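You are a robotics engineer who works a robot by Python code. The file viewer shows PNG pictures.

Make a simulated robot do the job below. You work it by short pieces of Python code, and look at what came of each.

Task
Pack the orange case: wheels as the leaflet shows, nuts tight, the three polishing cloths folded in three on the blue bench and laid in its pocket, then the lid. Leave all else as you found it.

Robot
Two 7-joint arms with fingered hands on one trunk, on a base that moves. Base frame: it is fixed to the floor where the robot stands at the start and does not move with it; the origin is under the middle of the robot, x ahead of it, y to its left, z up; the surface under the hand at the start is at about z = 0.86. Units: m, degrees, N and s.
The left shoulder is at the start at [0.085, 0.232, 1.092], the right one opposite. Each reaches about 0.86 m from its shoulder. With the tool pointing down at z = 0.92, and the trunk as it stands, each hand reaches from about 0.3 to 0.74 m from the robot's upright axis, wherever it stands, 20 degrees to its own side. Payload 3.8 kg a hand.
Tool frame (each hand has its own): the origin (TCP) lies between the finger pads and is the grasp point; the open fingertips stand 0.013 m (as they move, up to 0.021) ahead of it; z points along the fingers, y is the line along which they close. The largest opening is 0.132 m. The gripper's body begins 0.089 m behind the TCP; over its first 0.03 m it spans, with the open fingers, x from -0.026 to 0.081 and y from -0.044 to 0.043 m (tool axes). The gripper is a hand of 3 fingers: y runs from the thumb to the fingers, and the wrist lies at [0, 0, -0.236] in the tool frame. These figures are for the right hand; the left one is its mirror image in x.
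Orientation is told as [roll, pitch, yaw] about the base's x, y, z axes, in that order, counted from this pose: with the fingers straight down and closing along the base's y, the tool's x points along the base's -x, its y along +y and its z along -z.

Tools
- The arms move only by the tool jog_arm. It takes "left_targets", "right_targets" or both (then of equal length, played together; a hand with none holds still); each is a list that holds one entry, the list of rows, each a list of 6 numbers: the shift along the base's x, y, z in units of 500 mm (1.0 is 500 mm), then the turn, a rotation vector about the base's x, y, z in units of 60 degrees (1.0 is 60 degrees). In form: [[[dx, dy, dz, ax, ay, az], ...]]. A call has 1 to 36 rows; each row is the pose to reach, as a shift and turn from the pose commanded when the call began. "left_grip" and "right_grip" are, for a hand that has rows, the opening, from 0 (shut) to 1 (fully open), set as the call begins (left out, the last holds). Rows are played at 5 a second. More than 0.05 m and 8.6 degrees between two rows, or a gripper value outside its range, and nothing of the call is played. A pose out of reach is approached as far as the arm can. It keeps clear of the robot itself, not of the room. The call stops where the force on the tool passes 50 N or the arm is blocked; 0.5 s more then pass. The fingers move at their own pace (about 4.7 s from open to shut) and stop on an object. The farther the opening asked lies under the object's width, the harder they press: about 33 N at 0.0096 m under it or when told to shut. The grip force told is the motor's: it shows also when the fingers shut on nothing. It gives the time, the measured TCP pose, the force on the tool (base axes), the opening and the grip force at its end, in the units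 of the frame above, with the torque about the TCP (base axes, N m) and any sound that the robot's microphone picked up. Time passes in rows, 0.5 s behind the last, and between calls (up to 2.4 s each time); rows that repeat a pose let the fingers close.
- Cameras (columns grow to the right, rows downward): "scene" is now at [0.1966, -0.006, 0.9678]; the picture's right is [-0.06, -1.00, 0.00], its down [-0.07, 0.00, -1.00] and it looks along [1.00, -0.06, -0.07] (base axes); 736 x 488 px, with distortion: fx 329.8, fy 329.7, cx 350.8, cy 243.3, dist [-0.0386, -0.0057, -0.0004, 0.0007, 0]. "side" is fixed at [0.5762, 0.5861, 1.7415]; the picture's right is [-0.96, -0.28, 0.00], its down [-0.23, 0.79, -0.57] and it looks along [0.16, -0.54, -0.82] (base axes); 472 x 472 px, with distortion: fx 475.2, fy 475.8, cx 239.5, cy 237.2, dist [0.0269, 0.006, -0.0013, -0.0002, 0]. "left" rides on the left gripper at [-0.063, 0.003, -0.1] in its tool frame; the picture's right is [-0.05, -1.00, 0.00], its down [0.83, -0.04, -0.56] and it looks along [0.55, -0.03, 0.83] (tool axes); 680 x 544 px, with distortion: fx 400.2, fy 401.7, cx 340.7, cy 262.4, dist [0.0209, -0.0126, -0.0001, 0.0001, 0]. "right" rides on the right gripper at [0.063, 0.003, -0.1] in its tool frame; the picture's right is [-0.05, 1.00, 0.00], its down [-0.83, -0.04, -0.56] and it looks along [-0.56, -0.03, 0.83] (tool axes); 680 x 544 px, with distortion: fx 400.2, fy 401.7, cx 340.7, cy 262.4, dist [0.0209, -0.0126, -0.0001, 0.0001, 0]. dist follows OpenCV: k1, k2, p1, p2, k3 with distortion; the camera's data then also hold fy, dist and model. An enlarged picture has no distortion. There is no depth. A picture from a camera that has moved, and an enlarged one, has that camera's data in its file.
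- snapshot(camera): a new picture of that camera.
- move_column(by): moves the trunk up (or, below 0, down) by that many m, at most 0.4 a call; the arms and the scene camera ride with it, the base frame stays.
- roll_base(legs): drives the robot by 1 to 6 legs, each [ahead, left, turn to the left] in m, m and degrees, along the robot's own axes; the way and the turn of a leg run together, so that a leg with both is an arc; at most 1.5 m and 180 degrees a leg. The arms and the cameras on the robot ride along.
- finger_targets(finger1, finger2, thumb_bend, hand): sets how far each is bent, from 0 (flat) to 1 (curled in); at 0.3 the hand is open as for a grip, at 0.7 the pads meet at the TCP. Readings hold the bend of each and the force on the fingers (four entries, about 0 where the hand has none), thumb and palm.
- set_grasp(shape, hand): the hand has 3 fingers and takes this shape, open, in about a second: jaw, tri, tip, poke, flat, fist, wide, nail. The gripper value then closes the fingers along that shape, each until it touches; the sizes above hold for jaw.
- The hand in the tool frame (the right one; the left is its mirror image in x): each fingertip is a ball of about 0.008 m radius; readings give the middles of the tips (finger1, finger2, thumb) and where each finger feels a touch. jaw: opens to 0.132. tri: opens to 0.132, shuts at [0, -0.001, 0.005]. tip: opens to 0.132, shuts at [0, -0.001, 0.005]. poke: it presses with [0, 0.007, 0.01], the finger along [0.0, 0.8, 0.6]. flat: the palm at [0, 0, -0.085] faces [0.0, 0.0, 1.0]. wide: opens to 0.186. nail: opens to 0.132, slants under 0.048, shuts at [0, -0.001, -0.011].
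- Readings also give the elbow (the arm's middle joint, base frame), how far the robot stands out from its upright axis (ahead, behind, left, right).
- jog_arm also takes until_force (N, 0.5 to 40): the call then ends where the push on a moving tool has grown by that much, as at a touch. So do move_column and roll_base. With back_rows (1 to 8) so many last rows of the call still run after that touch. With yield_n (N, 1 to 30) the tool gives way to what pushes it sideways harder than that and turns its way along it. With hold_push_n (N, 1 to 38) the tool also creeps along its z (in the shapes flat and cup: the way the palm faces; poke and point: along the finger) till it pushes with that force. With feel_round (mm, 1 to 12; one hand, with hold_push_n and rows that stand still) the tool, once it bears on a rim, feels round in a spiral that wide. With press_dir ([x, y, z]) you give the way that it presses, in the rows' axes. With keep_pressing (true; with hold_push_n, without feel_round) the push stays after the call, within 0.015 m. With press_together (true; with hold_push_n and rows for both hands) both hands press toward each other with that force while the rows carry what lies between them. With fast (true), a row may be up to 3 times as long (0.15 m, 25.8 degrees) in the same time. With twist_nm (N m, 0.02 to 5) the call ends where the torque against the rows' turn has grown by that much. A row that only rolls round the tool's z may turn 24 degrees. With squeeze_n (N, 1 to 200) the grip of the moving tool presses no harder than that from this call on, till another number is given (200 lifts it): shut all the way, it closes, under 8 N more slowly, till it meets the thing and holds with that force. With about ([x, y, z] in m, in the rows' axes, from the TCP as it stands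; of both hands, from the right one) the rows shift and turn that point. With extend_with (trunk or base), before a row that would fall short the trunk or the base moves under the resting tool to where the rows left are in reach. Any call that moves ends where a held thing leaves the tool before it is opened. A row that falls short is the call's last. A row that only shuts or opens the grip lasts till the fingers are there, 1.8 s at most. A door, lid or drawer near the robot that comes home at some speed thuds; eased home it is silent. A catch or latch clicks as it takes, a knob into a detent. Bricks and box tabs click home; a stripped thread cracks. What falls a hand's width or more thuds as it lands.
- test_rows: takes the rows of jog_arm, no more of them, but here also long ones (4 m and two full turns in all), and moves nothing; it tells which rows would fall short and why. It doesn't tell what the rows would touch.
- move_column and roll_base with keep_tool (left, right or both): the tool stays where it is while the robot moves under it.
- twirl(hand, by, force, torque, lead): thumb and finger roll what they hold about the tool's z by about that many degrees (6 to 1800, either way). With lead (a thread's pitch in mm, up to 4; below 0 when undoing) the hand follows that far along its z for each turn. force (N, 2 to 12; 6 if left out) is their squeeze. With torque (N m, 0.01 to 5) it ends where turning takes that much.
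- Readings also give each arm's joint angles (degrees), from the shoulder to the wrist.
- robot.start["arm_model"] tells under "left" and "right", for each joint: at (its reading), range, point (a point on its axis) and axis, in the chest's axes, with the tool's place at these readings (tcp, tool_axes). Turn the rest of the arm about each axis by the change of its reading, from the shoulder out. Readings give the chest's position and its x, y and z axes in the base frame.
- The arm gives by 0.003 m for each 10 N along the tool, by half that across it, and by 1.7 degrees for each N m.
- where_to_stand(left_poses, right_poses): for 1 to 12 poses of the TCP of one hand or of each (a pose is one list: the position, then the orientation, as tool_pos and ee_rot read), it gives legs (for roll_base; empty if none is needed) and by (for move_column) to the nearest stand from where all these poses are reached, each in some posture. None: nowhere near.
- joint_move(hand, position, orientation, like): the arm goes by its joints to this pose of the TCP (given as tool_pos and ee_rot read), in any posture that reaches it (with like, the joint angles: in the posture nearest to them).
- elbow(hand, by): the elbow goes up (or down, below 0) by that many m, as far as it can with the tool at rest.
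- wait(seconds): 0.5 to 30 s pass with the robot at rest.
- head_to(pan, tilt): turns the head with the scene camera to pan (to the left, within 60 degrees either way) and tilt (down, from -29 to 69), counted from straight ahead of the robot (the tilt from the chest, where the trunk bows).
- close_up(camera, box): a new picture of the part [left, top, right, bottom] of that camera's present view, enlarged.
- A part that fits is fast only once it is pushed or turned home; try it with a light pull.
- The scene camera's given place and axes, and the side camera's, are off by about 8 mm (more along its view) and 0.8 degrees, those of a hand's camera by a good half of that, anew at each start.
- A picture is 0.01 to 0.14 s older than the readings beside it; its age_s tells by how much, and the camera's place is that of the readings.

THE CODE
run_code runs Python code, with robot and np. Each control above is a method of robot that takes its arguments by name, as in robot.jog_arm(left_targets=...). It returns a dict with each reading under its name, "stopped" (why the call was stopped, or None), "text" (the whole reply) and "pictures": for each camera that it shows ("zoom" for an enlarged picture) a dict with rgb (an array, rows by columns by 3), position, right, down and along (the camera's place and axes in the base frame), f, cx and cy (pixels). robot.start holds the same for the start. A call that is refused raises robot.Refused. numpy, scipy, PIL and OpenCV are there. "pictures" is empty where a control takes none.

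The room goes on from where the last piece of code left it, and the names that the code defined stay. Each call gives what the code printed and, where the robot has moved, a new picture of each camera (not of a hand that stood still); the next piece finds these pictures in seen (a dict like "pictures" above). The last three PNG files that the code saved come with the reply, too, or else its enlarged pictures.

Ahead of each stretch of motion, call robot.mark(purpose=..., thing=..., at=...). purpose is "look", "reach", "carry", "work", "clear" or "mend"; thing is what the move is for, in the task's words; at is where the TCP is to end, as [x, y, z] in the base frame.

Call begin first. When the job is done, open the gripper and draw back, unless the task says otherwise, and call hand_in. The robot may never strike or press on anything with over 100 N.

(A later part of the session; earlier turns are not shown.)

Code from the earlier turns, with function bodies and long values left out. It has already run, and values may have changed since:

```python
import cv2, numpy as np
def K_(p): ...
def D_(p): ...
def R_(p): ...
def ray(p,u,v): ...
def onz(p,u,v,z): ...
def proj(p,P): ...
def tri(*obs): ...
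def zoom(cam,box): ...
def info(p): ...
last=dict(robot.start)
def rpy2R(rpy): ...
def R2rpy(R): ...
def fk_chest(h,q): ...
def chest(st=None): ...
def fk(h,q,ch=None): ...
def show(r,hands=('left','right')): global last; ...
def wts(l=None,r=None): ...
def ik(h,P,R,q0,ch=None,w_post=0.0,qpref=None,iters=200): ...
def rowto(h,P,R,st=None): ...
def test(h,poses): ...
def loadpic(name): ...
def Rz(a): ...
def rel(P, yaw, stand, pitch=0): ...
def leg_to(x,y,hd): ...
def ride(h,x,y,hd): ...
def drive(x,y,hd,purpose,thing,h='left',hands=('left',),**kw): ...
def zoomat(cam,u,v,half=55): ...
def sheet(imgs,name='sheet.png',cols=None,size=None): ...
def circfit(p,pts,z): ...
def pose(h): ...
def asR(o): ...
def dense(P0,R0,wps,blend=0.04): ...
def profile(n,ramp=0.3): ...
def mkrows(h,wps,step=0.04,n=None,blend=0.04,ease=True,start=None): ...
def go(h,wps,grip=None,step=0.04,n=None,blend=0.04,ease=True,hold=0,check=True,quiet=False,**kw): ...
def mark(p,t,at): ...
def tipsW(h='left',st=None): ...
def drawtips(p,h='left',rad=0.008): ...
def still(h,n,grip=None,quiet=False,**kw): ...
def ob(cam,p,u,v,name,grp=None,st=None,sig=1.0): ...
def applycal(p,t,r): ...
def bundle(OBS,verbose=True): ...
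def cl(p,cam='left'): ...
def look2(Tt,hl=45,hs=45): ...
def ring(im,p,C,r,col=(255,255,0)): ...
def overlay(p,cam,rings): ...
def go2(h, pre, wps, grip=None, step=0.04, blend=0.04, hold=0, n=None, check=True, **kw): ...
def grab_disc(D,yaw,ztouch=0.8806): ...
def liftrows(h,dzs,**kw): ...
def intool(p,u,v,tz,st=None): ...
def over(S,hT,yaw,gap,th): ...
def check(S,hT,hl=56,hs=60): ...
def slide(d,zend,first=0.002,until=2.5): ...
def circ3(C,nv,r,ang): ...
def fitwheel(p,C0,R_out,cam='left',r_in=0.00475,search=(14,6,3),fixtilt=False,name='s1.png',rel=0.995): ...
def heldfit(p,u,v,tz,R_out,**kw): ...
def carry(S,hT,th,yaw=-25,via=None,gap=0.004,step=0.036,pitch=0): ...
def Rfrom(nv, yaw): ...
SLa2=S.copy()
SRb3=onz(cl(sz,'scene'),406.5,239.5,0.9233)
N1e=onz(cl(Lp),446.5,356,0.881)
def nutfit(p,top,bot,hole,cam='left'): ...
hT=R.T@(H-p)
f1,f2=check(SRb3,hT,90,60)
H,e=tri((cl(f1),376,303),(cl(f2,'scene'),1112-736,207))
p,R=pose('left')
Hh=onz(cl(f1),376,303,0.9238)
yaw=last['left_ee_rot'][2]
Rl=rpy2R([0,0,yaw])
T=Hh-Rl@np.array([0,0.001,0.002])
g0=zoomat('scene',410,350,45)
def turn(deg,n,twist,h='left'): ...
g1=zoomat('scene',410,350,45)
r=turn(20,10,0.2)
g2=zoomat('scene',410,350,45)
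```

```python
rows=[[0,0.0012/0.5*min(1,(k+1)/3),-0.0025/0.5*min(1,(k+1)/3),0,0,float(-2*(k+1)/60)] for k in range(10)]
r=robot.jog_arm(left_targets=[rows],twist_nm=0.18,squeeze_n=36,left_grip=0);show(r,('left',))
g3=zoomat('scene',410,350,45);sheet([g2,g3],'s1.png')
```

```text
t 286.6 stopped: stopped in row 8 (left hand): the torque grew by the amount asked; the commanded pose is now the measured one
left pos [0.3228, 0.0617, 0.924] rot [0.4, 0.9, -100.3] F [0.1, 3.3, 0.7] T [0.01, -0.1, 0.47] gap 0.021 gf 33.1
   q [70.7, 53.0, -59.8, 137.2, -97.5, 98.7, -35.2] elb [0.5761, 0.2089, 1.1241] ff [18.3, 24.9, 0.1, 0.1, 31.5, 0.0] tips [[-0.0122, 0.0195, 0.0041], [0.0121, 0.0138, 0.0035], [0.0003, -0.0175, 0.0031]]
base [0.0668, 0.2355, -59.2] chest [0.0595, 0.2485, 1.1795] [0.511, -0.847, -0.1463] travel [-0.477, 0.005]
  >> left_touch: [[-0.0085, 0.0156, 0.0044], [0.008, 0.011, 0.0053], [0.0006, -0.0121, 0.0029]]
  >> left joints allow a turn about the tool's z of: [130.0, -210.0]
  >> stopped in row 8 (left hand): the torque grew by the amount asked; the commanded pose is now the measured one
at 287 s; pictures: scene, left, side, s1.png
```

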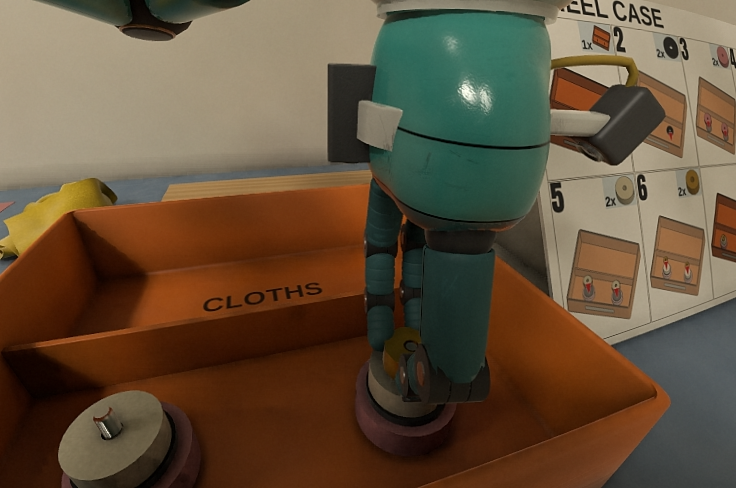

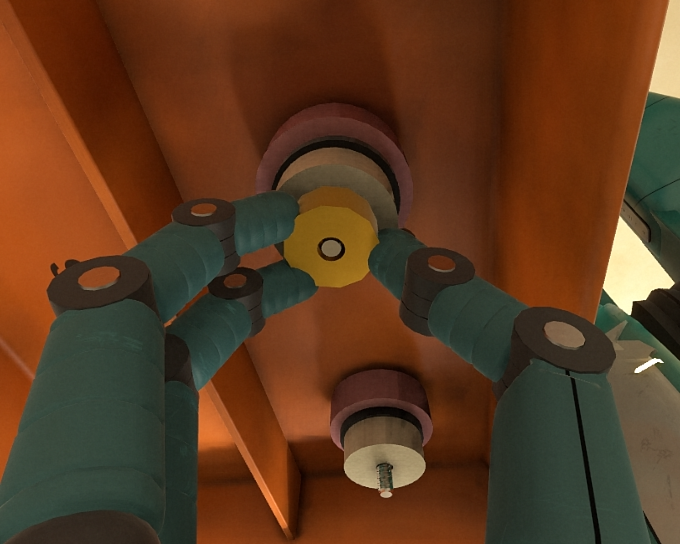

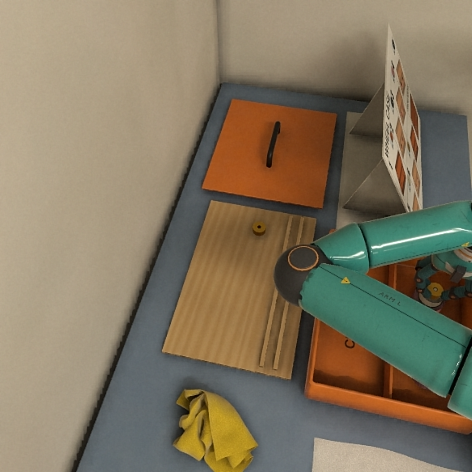

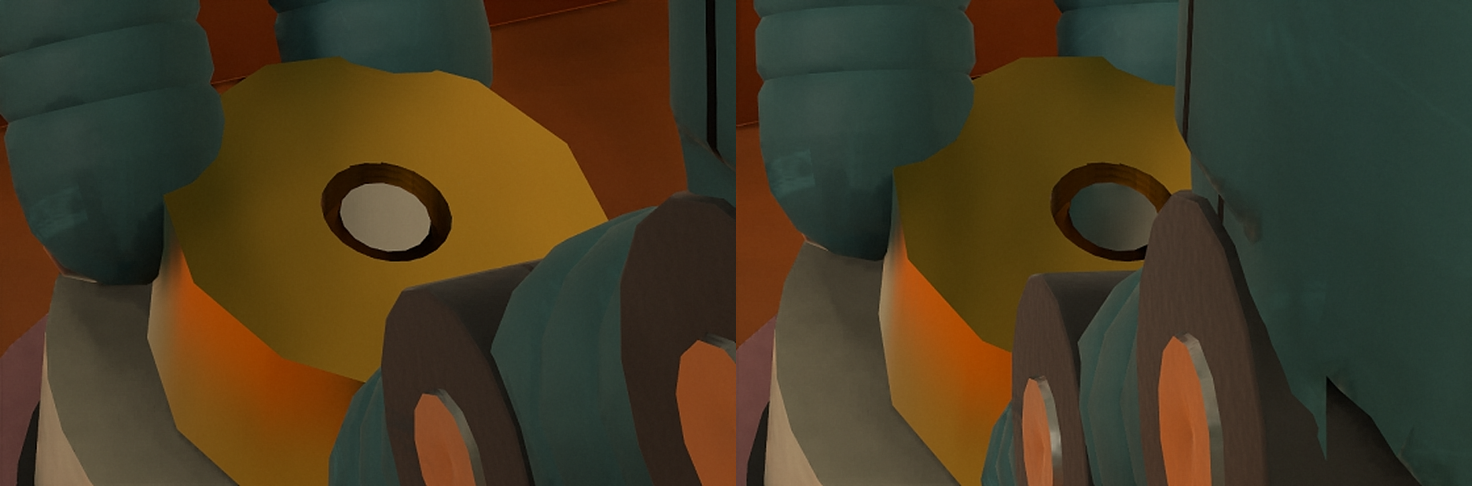

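```python
p,R=pose('left')
mark('clear','first nut',[p[0],p[1],0.96])
r=go2('left',3,[([p[0],p[1]-0.002,0.96],None)],grip=0.046/0.132,step=0.022,squeeze_n=10)
gz=zoomat('scene',410,360,60)
mark('reach','second nut',[N1e[0],N1e[1],0.882])
r=go('left',[([p[0]+0.01,p[1],0.992],[0,0,-85]),([0.42,0.065,0.997],[0,0,-40]),([0.60,0.055,0.997],[0,0,-25]),([N1e[0],N1e[1],0.92],[0,0,-25])],blend=0.025,hold=1)
z=zoomat('left',335,215,120);sheet([gz,z],'s1.png')
```

```text
t 288.9 stopped: None
left pos [0.3228, 0.0595, 0.96] rot [0.3, 0.8, -101.2] F [-0.5, 0.1, 0.2] T [-0.03, -0.08, 0.01] gap 0.0473 gf 0.1
   q [76.1, 54.4, -57.8, 137.2, -90.4, 98.9, -35.0] elb [0.578, 0.203, 1.1541] ff [0.1, 0.0, 0.0, 0.0, 0.0, 0.0] tips [[-0.0124, 0.0319, 0.005], [0.0119, 0.0317, 0.0045], [-0.0001, -0.0314, 0.0035]]
base [0.0668, 0.2356, -59.2] chest [0.0593, 0.2488, 1.1798] [0.5112, -0.8472, -0.1444] travel [-0.477, 0.005]
  >> left joints allow a turn about the tool's z of: [130.0, -200.0]
t 293.8 stopped: None
left pos [0.6995, -0.0326, 0.9197] rot [-0.1, -0.1, -25.1] F [-0.7, 0.1, 0.1] T [-0.04, -0.12, 0.02] gap 0.0473 gf 0.1
   q [72.3, 62.7, -56.6, 65.0, -95.8, 90.0, -39.7] elb [0.596, 0.248, 1.158] ff [0.0, 0.0, 0.1, 0.1, 0.1, 0.0] tips [[-0.0124, 0.0319, 0.005], [0.0119, 0.0317, 0.0045], [-0.0001, -0.0314, 0.0035]]
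base [0.0668, 0.2356, -59.2] chest [0.0598, 0.2479, 1.1791] [0.5109, -0.8466, -0.1491] travel [-0.477, 0.005]
  >> left joints allow a turn about the tool's z of: [130.0, -210.0]
at 294 s; pictures: scene, left, side, s1.png
```

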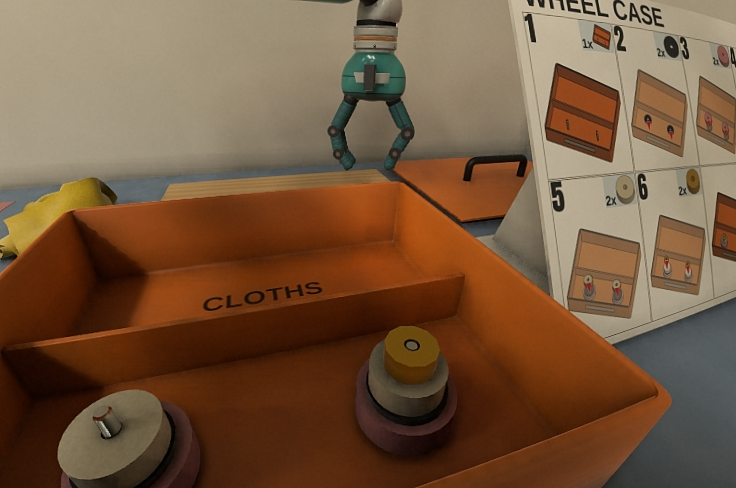

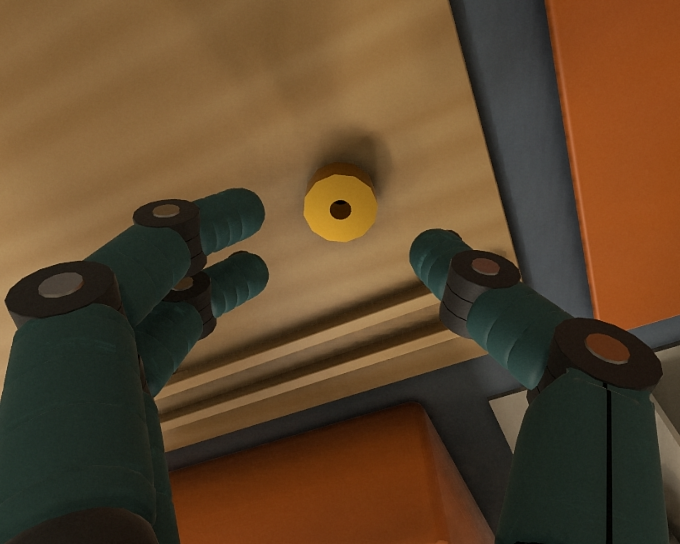

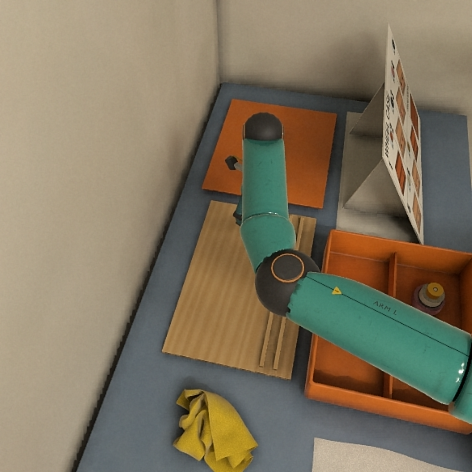

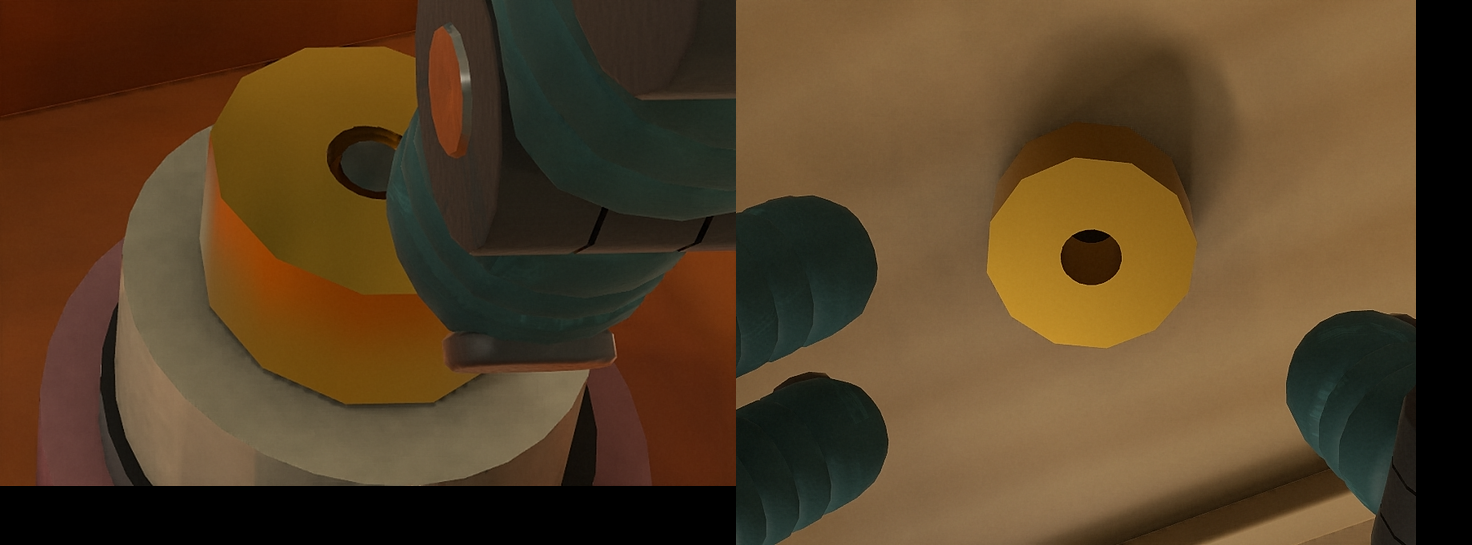

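```python
C=onz(cl(z),1091-736,257.5,0.880);print(C)
r=go('left',[([C[0]-0.0005,C[1]-0.001,0.90],[0,0,-25]),([C[0]-0.0005,C[1]-0.001,0.8826],[0,0,-25])],step=0.016,blend=0.008,quiet=True)
r=still('left',2,grip=0.01/0.132,squeeze_n=10)
mark('carry','second nut',[SLa2[0],SLa2[1],0.93])
p,R=pose('left')
r=go('left',[([p[0],p[1],0.93],None),([0.61,0.05,0.988],None),([0.49,0.058,0.99],[0,0,-25])],step=0.034,blend=0.025,quiet=True)
r=robot.roll_base(legs=[leg_to(0.0455,0.390,-59.1)]);show(r,('left',))
z=zoomat('left',335,250,110);sz=zoomat('scene',402,340,60)
sheet([z,overlay(sz,'scene',[(SLa2,0.0028,(0,255,0))])],'s1.png')
```

```text
[ 0.6959 -0.0327  0.88  ]
stopped None [0.6959, -0.0331, 0.8831]
t 296.1 stopped: None
left pos [0.6957, -0.0332, 0.8829] rot [-0.1, -0.1, -25.0] F [-0.5, 0.1, 0.4] T [-0.03, -0.08, 0.01] gap 0.0255 gf 10.0
   q [69.4, 61.1, -57.4, 64.7, -97.0, 86.2, -39.3] elb [0.5941, 0.248, 1.1419] ff [3.5, 3.5, 0.0, 0.0, 7.1, 0.0] tips [[-0.012, 0.0185, 0.0043], [0.0126, 0.0192, 0.0042], [0.0004, -0.0186, 0.0032]]
base [0.0668, 0.2356, -59.2] chest [0.0598, 0.248, 1.1791] [0.5108, -0.8467, -0.149] travel [-0.477, 0.005]
  >> left_touch: [[-0.0096, 0.0131, 0.0057], [0.0099, 0.0137, 0.0043], [0.0005, -0.0127, 0.0032]]
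  >> left joints allow a turn about the tool's z of: [130.0, -210.0]
stopped None [0.4896, 0.0578, 0.9897]
t 300.7 stopped: None
left pos [0.4684, 0.2111, 0.9907] rot [0.2, 0.1, -24.7] F [-0.5, 0.3, -0.4] T [-0.06, -0.09, 0.02] gap 0.0255 gf 9.9
   q [69.1, 78.6, -49.2, 122.9, -84.7, 95.1, 4.3] elb [0.587, 0.4829, 1.1989] ff [3.5, 3.6, 0.1, 0.0, 7.0, 0.0] tips [[-0.012, 0.0185, 0.0043], [0.0126, 0.0192, 0.0042], [0.0004, -0.0186, 0.0032]]
base [0.043, 0.3896, -58.6] chest [0.0378, 0.3995, 1.1792] [0.5145, -0.8446, -0.148] travel [-0.476, 0.005]
  >> left_touch: [[-0.0092, 0.0133, 0.0047], [0.0098, 0.0139, 0.0034], [0.0014, -0.0137, 0.0025]]
at 301 s; pictures: scene, right, left, side, s1.png
```

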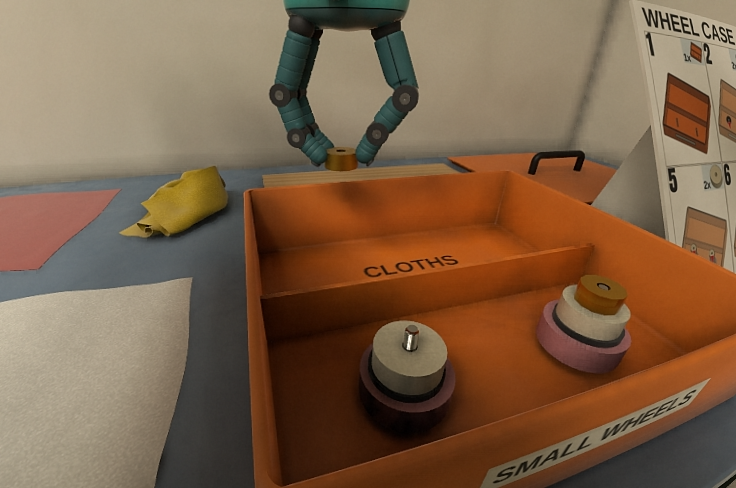

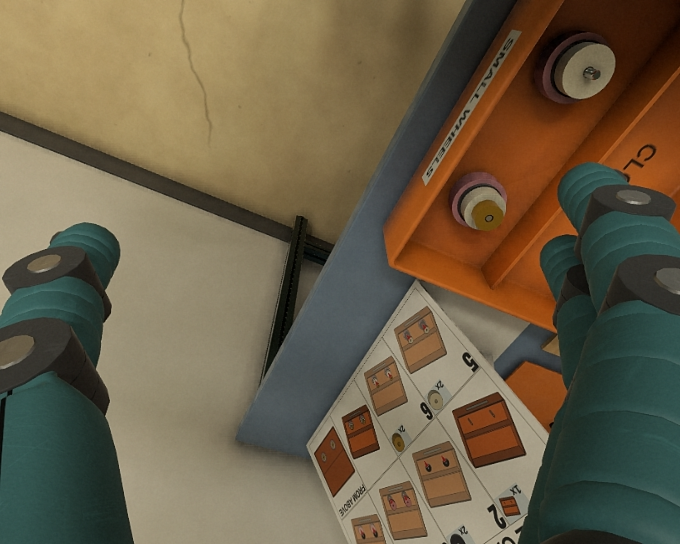

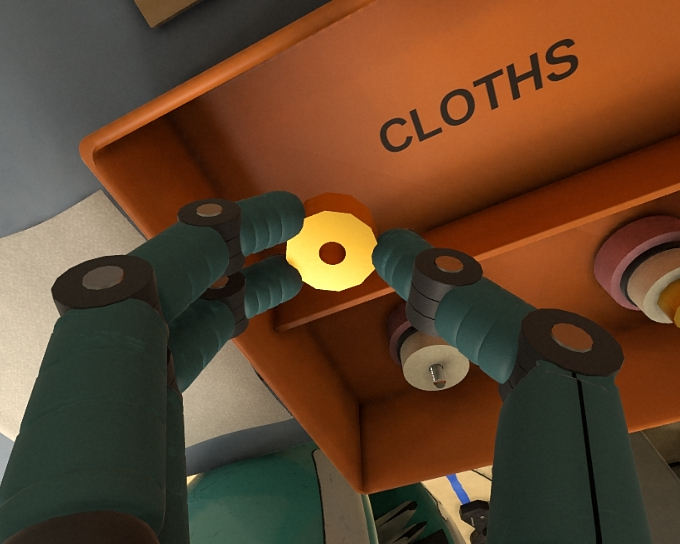

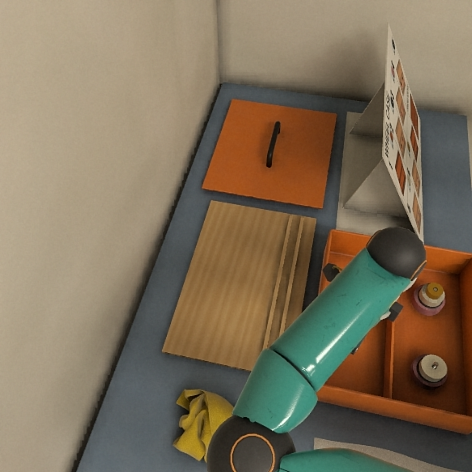

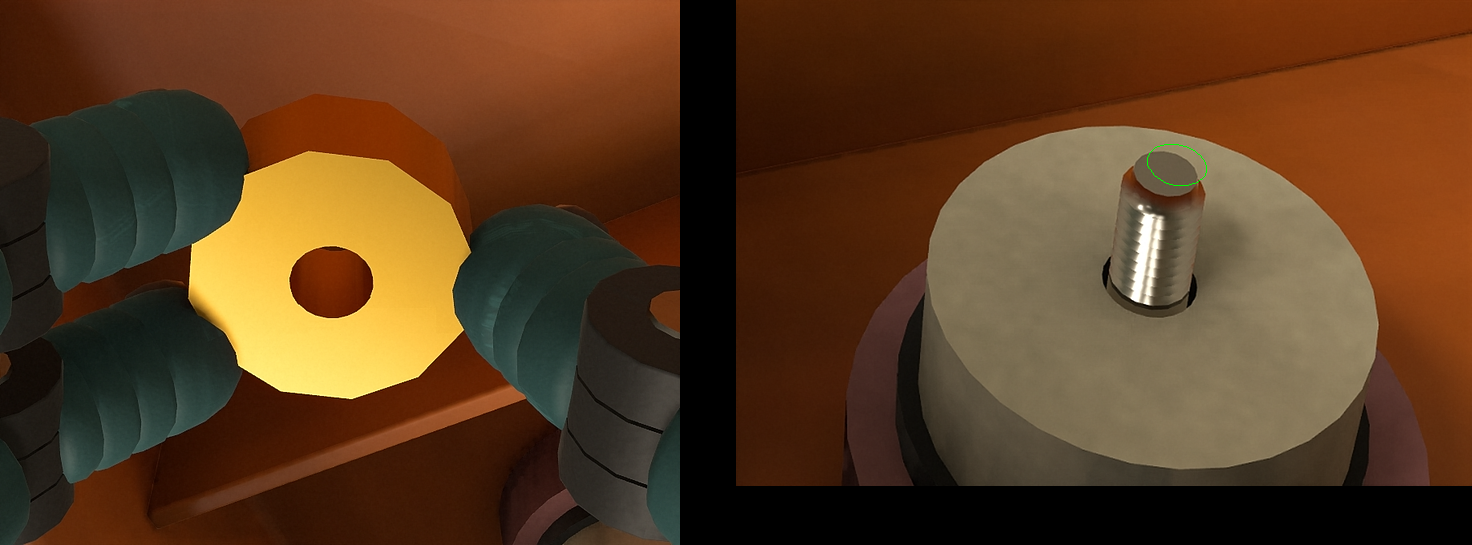

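```python
hT,nT,hN=nutfit(z,[(0,309,151),(1,387,160),(2,449,199),(5,419,377),(6,352,399),(7,281,391),(9,189,298),(10,191,242)],[(0,316,94),(1,388,102),(2,446,140),(11,256,118)],(331.5,282))
print(hT,nT);hT=hT+np.array([0.0003,0,0.0008])
SLa3=onz(cl(sz,'scene'),1166-736,173.5,0.9234);print(SLa3)
R=rpy2R([0,0,-25]);T=over(SLa3,hT,-25,0.003,0.014)
r=go('left',[([T[0]+0.05,T[1],0.99],R),([T[0],T[1],0.978],R),(T,R)],step=0.03,blend=0.02,hold=1)
f1,f2=check(SLa3,hT,70,60)
```

```text
C [0.4684 0.2126 0.9879] n [0.0383 0.0181 0.9991] h 0.015106981394159598 rms 2.2624371663927514
[0.0006 0.0013 0.0029] [-0.0255  0.0359 -0.999 ]
[0.3151 0.205  0.9234]
t 303.0 stopped: None
left pos [0.3158, 0.203, 0.944] rot [0.1, 0.1, -24.8] F [-0.5, 0.3, -0.4] T [-0.06, -0.09, 0.02] gap 0.0255 gf 10.3
   q [73.5, 56.3, -58.3, 135.6, -93.7, 97.1, 36.7] elb [0.5619, 0.3699, 1.145] ff [3.5, 3.5, 0.0, 0.1, 6.9, 0.0] tips [[-0.012, 0.0185, 0.0043], [0.0126, 0.0192, 0.0042], [0.0004, -0.0186, 0.0032]]
base [0.0429, 0.3899, -58.6] chest [0.0381, 0.3989, 1.1792] [0.5144, -0.8445, -0.1489] travel [-0.476, 0.005]
  >> left_touch: [[-0.0093, 0.0125, 0.0051], [0.0106, 0.0132, 0.0046], [0.0004, -0.0139, 0.0028]]
  >> left joints allow a turn about the tool's z of: [210.0, -130.0]
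hole [0.3155 0.2046 0.9404] stud [0.3151 0.205  0.9234] px [[343.0, 273.0], [344.0, 158.0]] [[370.0, 194.0], [348.0, 337.0]]
at 303 s; pictures: scene, left, side, s1.png
```

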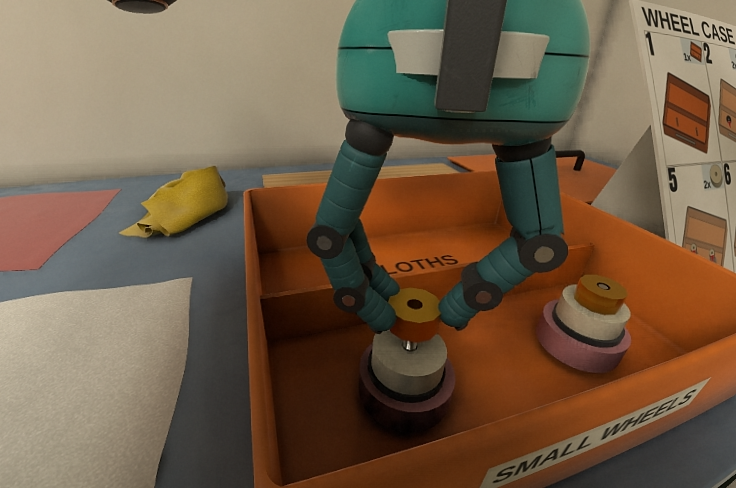

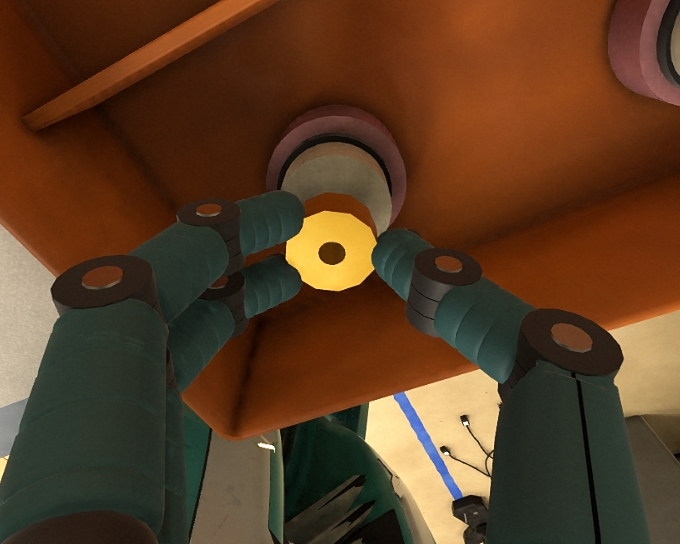

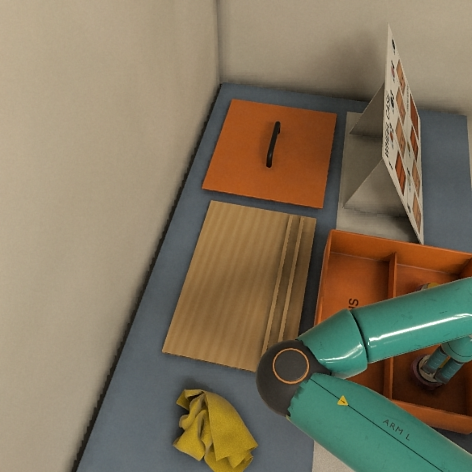

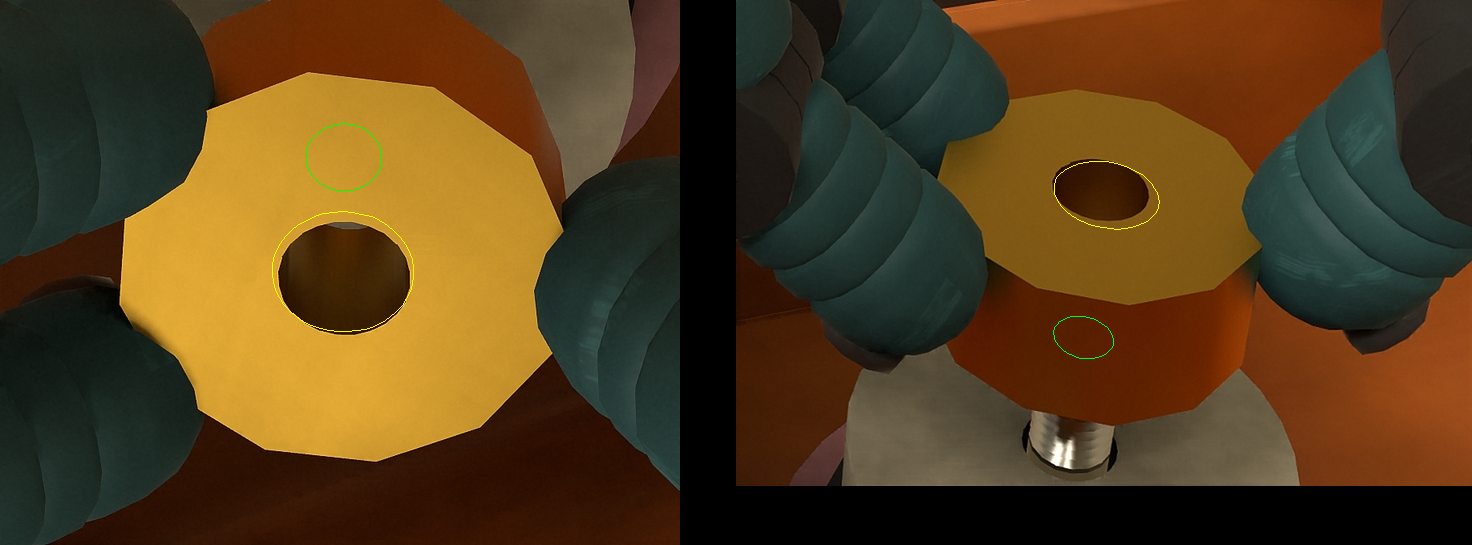

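```python
H,e=tri((cl(f1),344,278.5),(cl(f2,'scene'),1101-736,190));p,R=pose('left');d=SLa3-(H-R@nT*0.010);print(H,e,d)
hT=R.T@(H-p);print(hT)
rows=[[d[0]/0.5,d[1]/0.5,-x/0.5,0,0,0] for x in [0.001,0.003,0.005,0.007,0.009,0.011,0.013,0.015,0.017,0.019]]
r=robot.jog_arm(left_targets=[[[float(v) for v in w] for w in rows]],until_force=3);show(r,('left',))
f1,f2=check(SLa3,hT,90,60)
```

```text
[0.3156 0.2048 0.9408] [0.0003, 0.0003] [-0.      0.0004 -0.0075]
[0.001  0.0016 0.0032]
t 305.4 stopped: stopped in row 10 (left hand): the force on the tool changed by as much as was asked; the commanded pose now lies on the row's line, as far along as the tool got
left pos [0.3154, 0.2028, 0.9301] rot [0.1, 0.1, -24.9] F [-0.2, 0.1, 1.6] T [-0.02, -0.09, 0.01] gap 0.0255 gf 10.4
   q [72.1, 55.8, -59.7, 135.4, -96.2, 96.4, 36.3] elb [0.5611, 0.371, 1.1369] ff [4.0, 4.0, 0.0, 0.0, 7.7, 0.1] tips [[-0.0127, 0.0185, 0.0046], [0.0126, 0.0192, 0.0042], [0.0004, -0.0186, 0.0032]]
base [0.043, 0.3899, -58.6] chest [0.0381, 0.399, 1.1792] [0.5144, -0.8445, -0.149] travel [-0.476, 0.005]
  >> left_touch: [[-0.0094, 0.0138, 0.0046], [0.0111, 0.0124, 0.0046], [0.0013, -0.013, 0.0033]]
  >> left joints allow a turn about the tool's z of: [210.0, -140.0]
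  >> stopped in row 10 (left hand): the force on the tool changed by as much as was asked; the commanded pose now lies on the row's line, as far along as the tool got
hole [0.3152 0.2046 0.9269] stud [0.3151 0.205  0.9234] px [[342.0, 273.0], [339.0, 253.0]] [[368.0, 196.0], [360.0, 224.0]]
at 305 s; pictures: scene, left, side, s1.png
```

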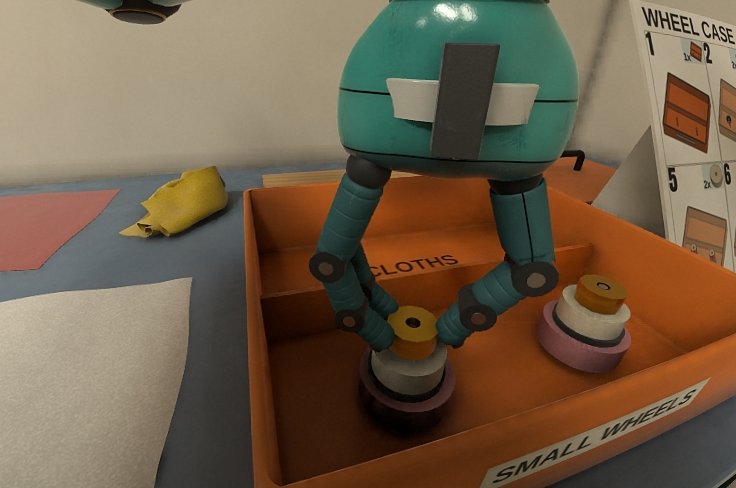

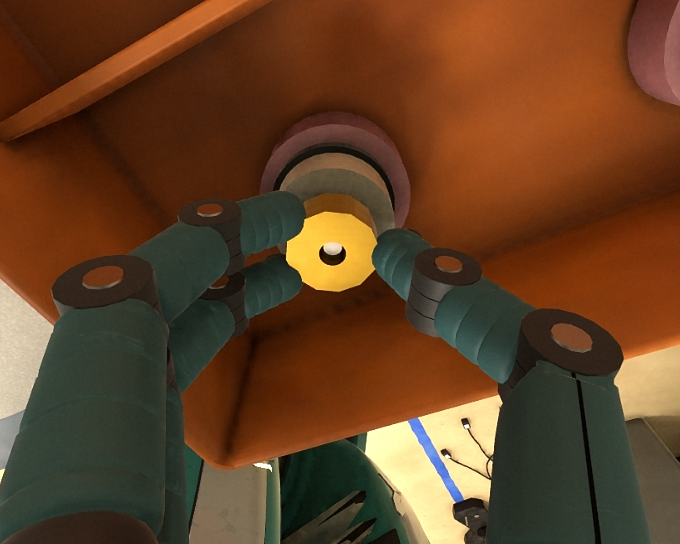

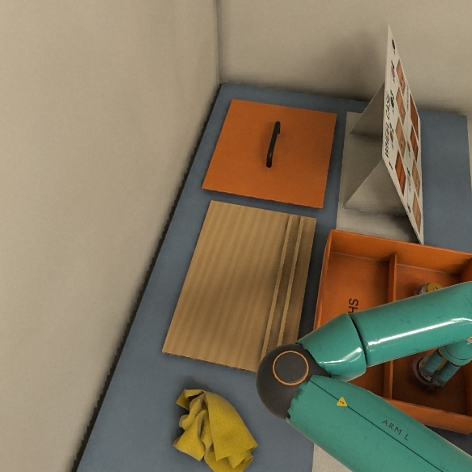

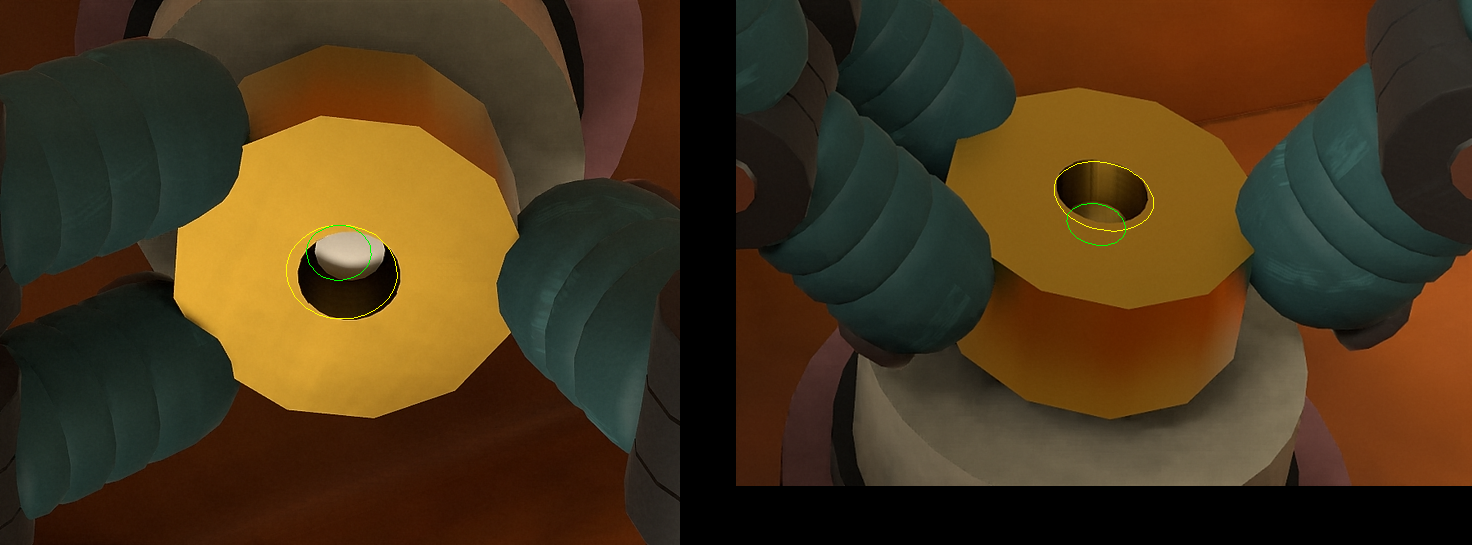

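```python
p,R=pose('left');AX=(p+R@np.array([0.0003,0.001,0]))[:2]
def spin(deg,dz=0.0,per=20,pre=0,ecc=(0.0003,0.001),quiet=True,**kw):
    # turn clockwise from above by deg about the stud's axis
    p,R=pose('left');n=int(np.ceil(abs(deg)/per))+1;f=profile(n,0.12);rows=[[0.]*6]*pre
    while np.diff(np.r_[0,f]).max()*abs(deg)>23.5: n+=1;f=profile(n,0.12)
    for a in f:
        Rk=Rz(-deg*a)@R;q=AX-(Rk@np.array([ecc[0],ecc[1],0]))[:2]
        w=min(1,a*4)
        rows.append([float(v) for v in [(q[0]-p[0])/0.5*w,(q[1]-p[1])/0.5*w,dz*a/0.5,0,0,-deg*a/60]])
    t=robot.test_rows(left_targets=[rows])['text']
    if 'every row is in reach' not in t: raise Exception('NOT MOVED: '+t)
    r=robot.jog_arm(left_targets=[rows],**kw);last.update({k:v for k,v in r.items() if k not in('pictures','text')})
    print(r['time'],r['stopped'],r['left_tool_pos'],r['left_ee_rot'],'F',r['left_wrist_force'],'T',r['left_torque'],'gap',r['left_finger_gap'],'j7',r['left_joint angles'][6],[l for l in r['text'].split('\n') if 'sound' in l or 'heard' in l])
    return r
mark('work','second nut',[p[0],p[1],p[2]-0.004])
g0=zoomat('scene',412,335,45)
r=spin(190,-0.0007,twist_nm=0.15)
g1=zoomat('scene',412,335,45);sheet([g0,g1],'s1.png')
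```

```text
308.0 None [0.3171, 0.2057, 0.93] [-0.1, 0.0, 145.0] F [1.9, 3.1, 0.7] T [-0.01, -0.12, 0.04] gap 0.023 j7 -153.4 []
at 308 s; pictures: scene, left, side, s1.png
```

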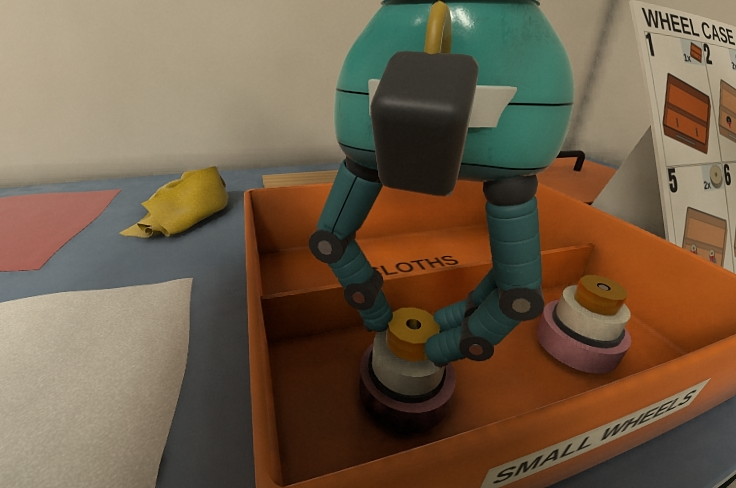

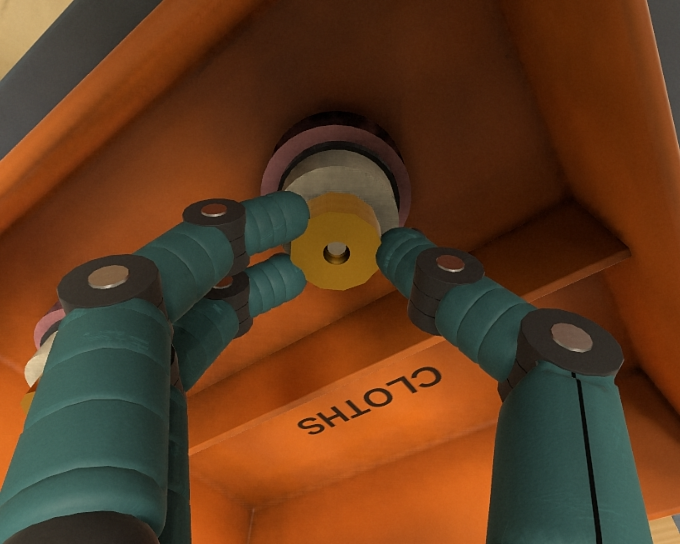

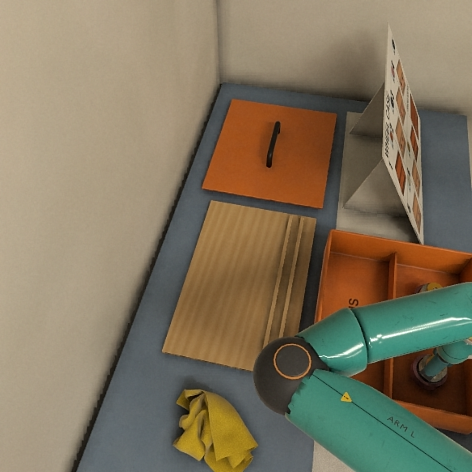

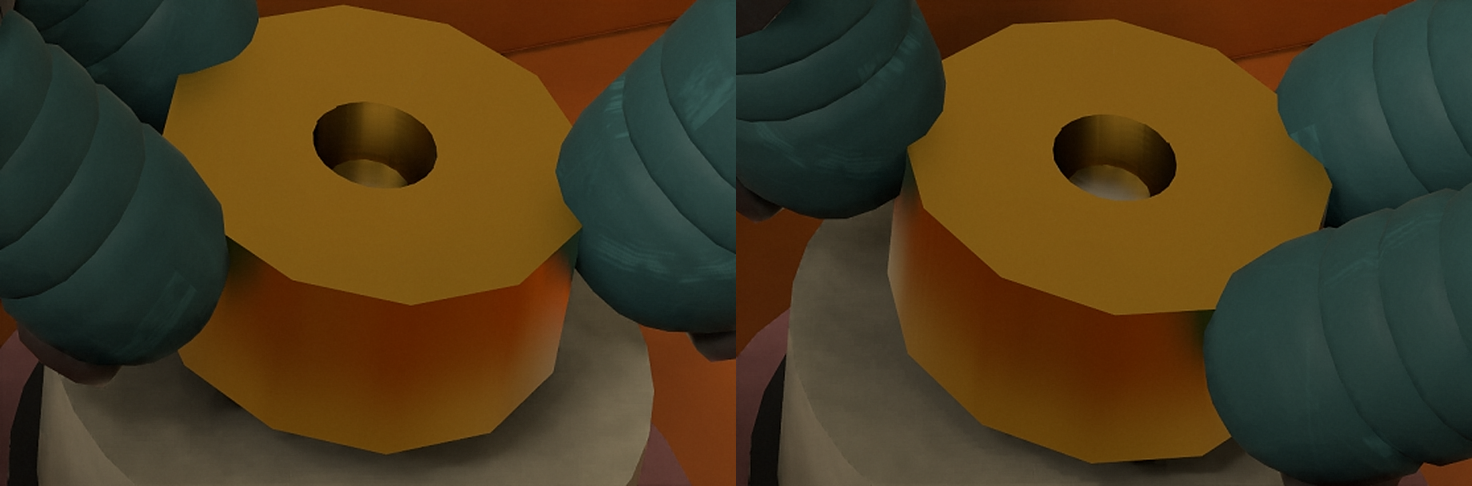

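```python
AX=AX+np.array([0.0005,0.0007])
def close_(sq,grip=0.012/0.132,n=1):
    r=robot.jog_arm(left_targets=[[[0.]*6]*n],left_grip=grip,squeeze_n=sq);last.update({k:v for k,v in r.items() if k not in('pictures','text')});print('closed',r['left_finger_gap'],r['left_finger_force'],r['left_wrist_force'],r['left_torque']);return r
for k in range(3):
    j7=last['left_joint angles'][6]
    r=spin(-(162-j7),0,pre=2,left_grip=0.036/0.132)
    close_(10)
    r=spin(last['left_joint angles'][6]+162,-0.0011,twist_nm=0.13)
    if r['stopped']: break
g2=zoomat('scene',412,340,45);sheet([g1,g2],'s1.png')
```

```text
313.1 None [0.316, 0.2041, 0.9291] [0.0, 0.0, 100.6] F [-0.7, 0.1, 0.3] T [-0.04, -0.12, 0.01] gap 0.0365 j7 161.0 []
closed 0.0253 9.7 [2.4, 1.2, 0.2] [-0.05, -0.08, 0.02]
318.2 None [0.3168, 0.2062, 0.9276] [0.2, 0.0, 137.4] F [3.5, 2.3, 0.2] T [-0.05, -0.12, 0.05] gap 0.024 j7 -160.9 []
324.1 None [0.3159, 0.2041, 0.9286] [0.1, 0.0, 100.7] F [-0.5, 0.1, 0.2] T [-0.04, -0.08, 0.01] gap 0.0355 j7 161.5 []
closed 0.024 7.2 [-1.0, -0.2, 0.4] [-0.02, -0.06, 0.01]
329.6 None [0.3165, 0.2051, 0.9268] [0.4, -0.1, 137.0] F [-1.2, -2.4, 0.4] T [-0.05, -0.13, 0.04] gap 0.0235 j7 -161.4 []
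334.9 None [0.317, 0.2058, 0.9275] [0.0, -0.1, 100.6] F [-0.4, 0.4, 0.6] T [-0.08, -0.07, 0.02] gap 0.0345 j7 161.2 []
closed 0.021 6.8 [0.1, 0.1, 0.3] [-0.09, -0.1, 0.02]
339.6 stopped in row 15 (left hand): the torque grew by the amount asked; the commanded pose is now the measured one [0.3114, 0.2037, 0.9264] [-0.2, -0.2, -151.2] F [-3.2, -0.9, 0.2] T [-0.04, -0.08, -0.12] gap 0.0205 j7 -88.9 []
at 340 s; pictures: scene, left, side, s1.png
```

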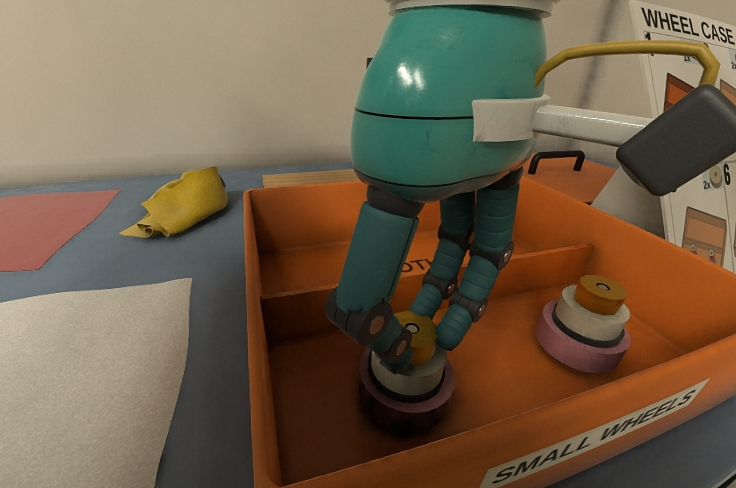

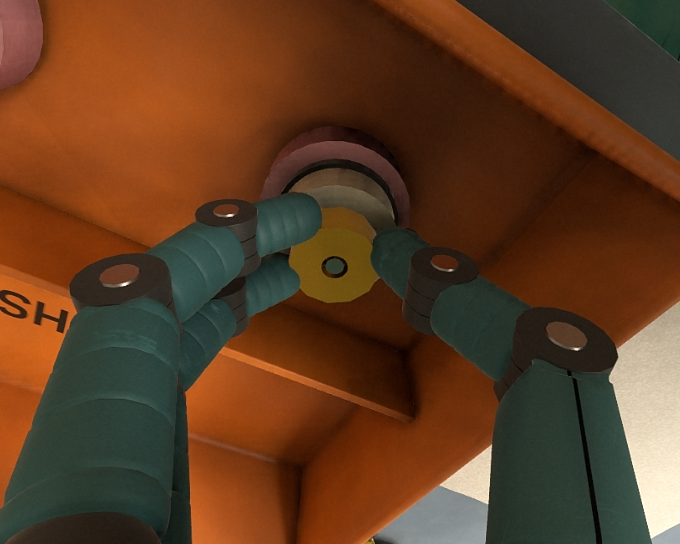

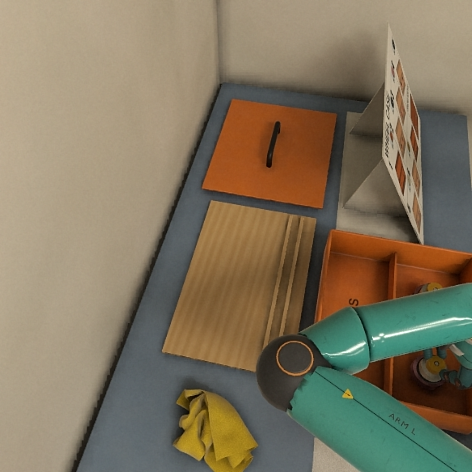

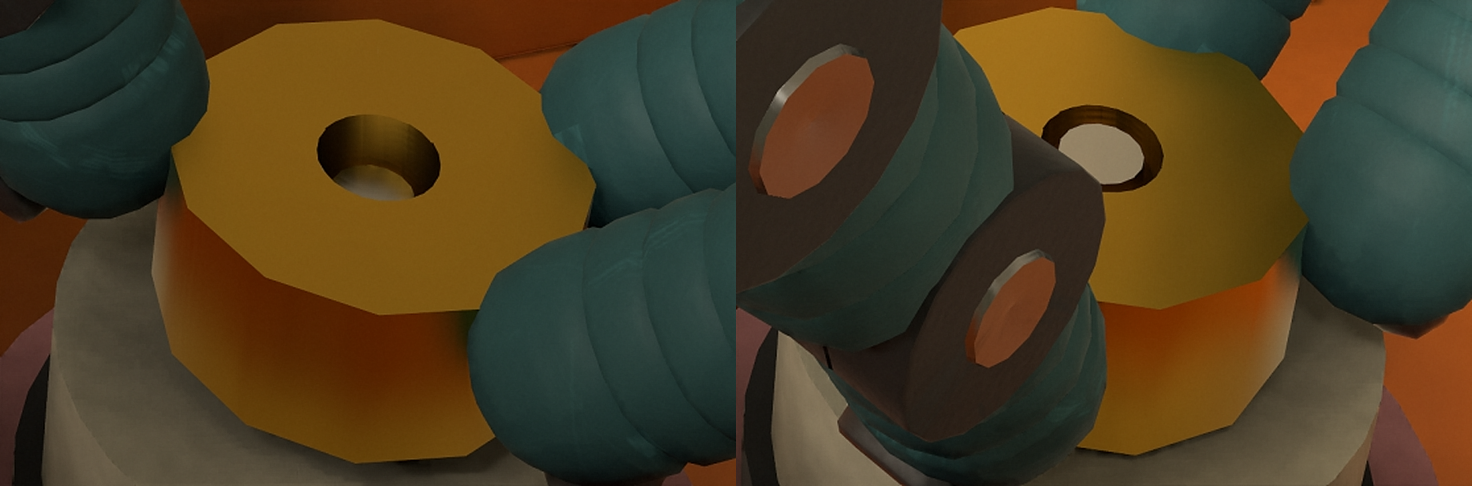

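```python
print(onz(cl(seen['left']),335,266,0.9238))
AX=np.array([0.3158,0.2053])
r=spin(-70,-0.0012,pre=2,left_grip=0.036/0.132)
r=close_(33,grip=0,n=3)
g3=zoomat('scene',412,340,45)
T0=r['left_torque'][2]
rows=[[0,0,-0.002/0.5*min(1,(k+1)/3),0,0,float(-3*(k+1)/60)] for k in range(22)]
r=robot.jog_arm(left_targets=[rows],twist_nm=float(0.58-T0));show(r,('left',))
g4=zoomat('scene',412,340,45);sheet([g3,g4],'s1.png')
```

```text
[0.3149 0.206  0.9238]
Traceback (most recent call last):
  File "code91", line 4, in <module>
    r=spin(-70,-0.0012,pre=2,left_grip=0.036/0.132)
  File "code89", line 13, in spin
    r=robot.jog_arm(left_targets=[rows],**kw);last.update({k:v for k,v in r.items() if k not in('pictures','text')})
Refused: row 3 steps farther than a row can; nothing moved
at 340 s; pictures: scene, side
```

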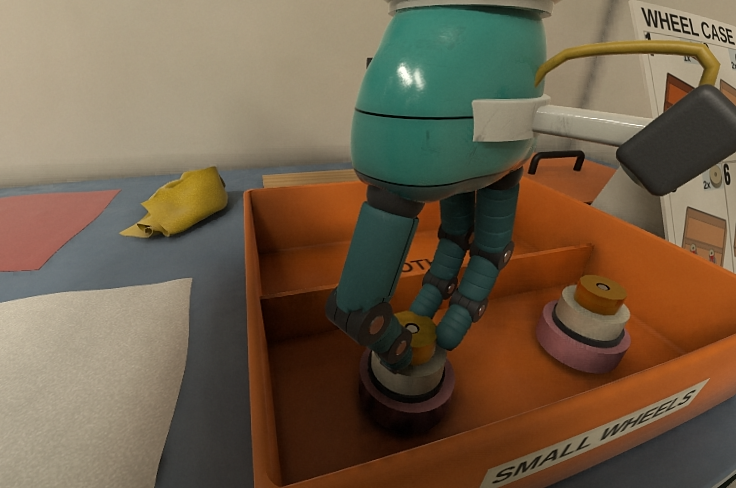

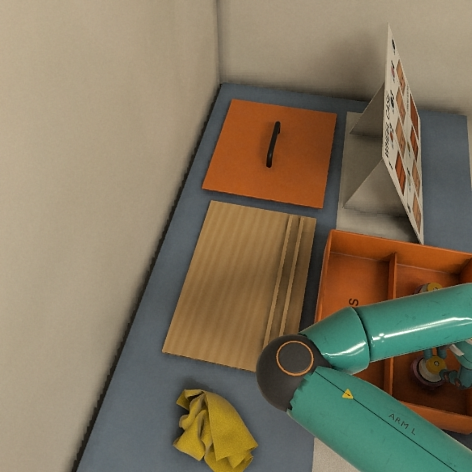

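```python
Rl=rpy2R([0,0,-128]);T=np.r_[AX,0.9254]-Rl@np.array([0.0003,0.001,0])
r=go2('left',2,[(T,Rl)],grip=0.036/0.132,n=5)
r=close_(33,grip=0,n=3)
g3=zoomat('scene',412,340,45)
T0=r['left_torque'][2]
rows=[[0,0,-0.002/0.5*min(1,(k+1)/3),0,0,float(-3*(k+1)/60)] for k in range(22)]
r=robot.jog_arm(left_targets=[rows],twist_nm=float(0.58-T0));show(r,('left',))
g4=zoomat('scene',412,340,45);sheet([g3,g4],'s1.png')
```

```text
t 342.1 stopped: None
left pos [0.3159, 0.2066, 0.9254] rot [0.0, -0.1, -127.9] F [-0.4, 0.3, 0.3] T [-0.06, -0.08, 0.02] gap 0.0348 gf 0.2
   q [75.3, 58.1, -64.8, 136.2, -96.2, 91.8, -66.2] elb [0.564, 0.374, 1.155] ff [0.1, 0.0, 0.1, 0.0, 0.1, 0.0] tips [[-0.0125, 0.0264, 0.0046], [0.0121, 0.0261, 0.0057], [0.0004, -0.0269, 0.0038]]
base [0.0429, 0.3899, -58.6] chest [0.0376, 0.3992, 1.1796] [0.5145, -0.8447, -0.1472] travel [-0.476, 0.005]
  >> left joints allow a turn about the tool's z of: [100.0, -240.0]
closed 0.0203 32.6 [-0.8, 0.9, 0.4] [-0.08, -0.14, -0.06]
t 348.0 stopped: stopped in row 9 (left hand): the torque grew by the amount asked; the commanded pose is now the measured one
left pos [0.3175, 0.2079, 0.9242] rot [0.1, 0.6, -149.8] F [-0.4, 3.5, 0.3] T [-0.06, -0.12, 0.54] gap 0.0203 gf 32.9
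   q [75.9, 58.1, -65.8, 136.2, -96.3, 91.8, -87.9] elb [0.5639, 0.3729, 1.1568] ff [16.2, 25.7, 0.0, 0.1, 35.9, 0.0] tips [[-0.0118, 0.0199, 0.0057], [0.0122, 0.0142, 0.0052], [0.0002, -0.018, 0.0031]]
base [0.0429, 0.3899, -58.6] chest [0.0375, 0.3995, 1.1796] [0.5144, -0.8448, -0.147] travel [-0.476, 0.005]
  >> left_touch: [[-0.0094, 0.0149, 0.0056], [0.0089, 0.0106, 0.0054], [0.0012, -0.0127, 0.0034]]
  >> left joints allow a turn about the tool's z of: [80.0, -260.0]
  >> stopped in row 9 (left hand): the torque grew by the amount asked; the commanded pose is now the measured one
at 348 s; pictures: scene, left, side, s1.png
```

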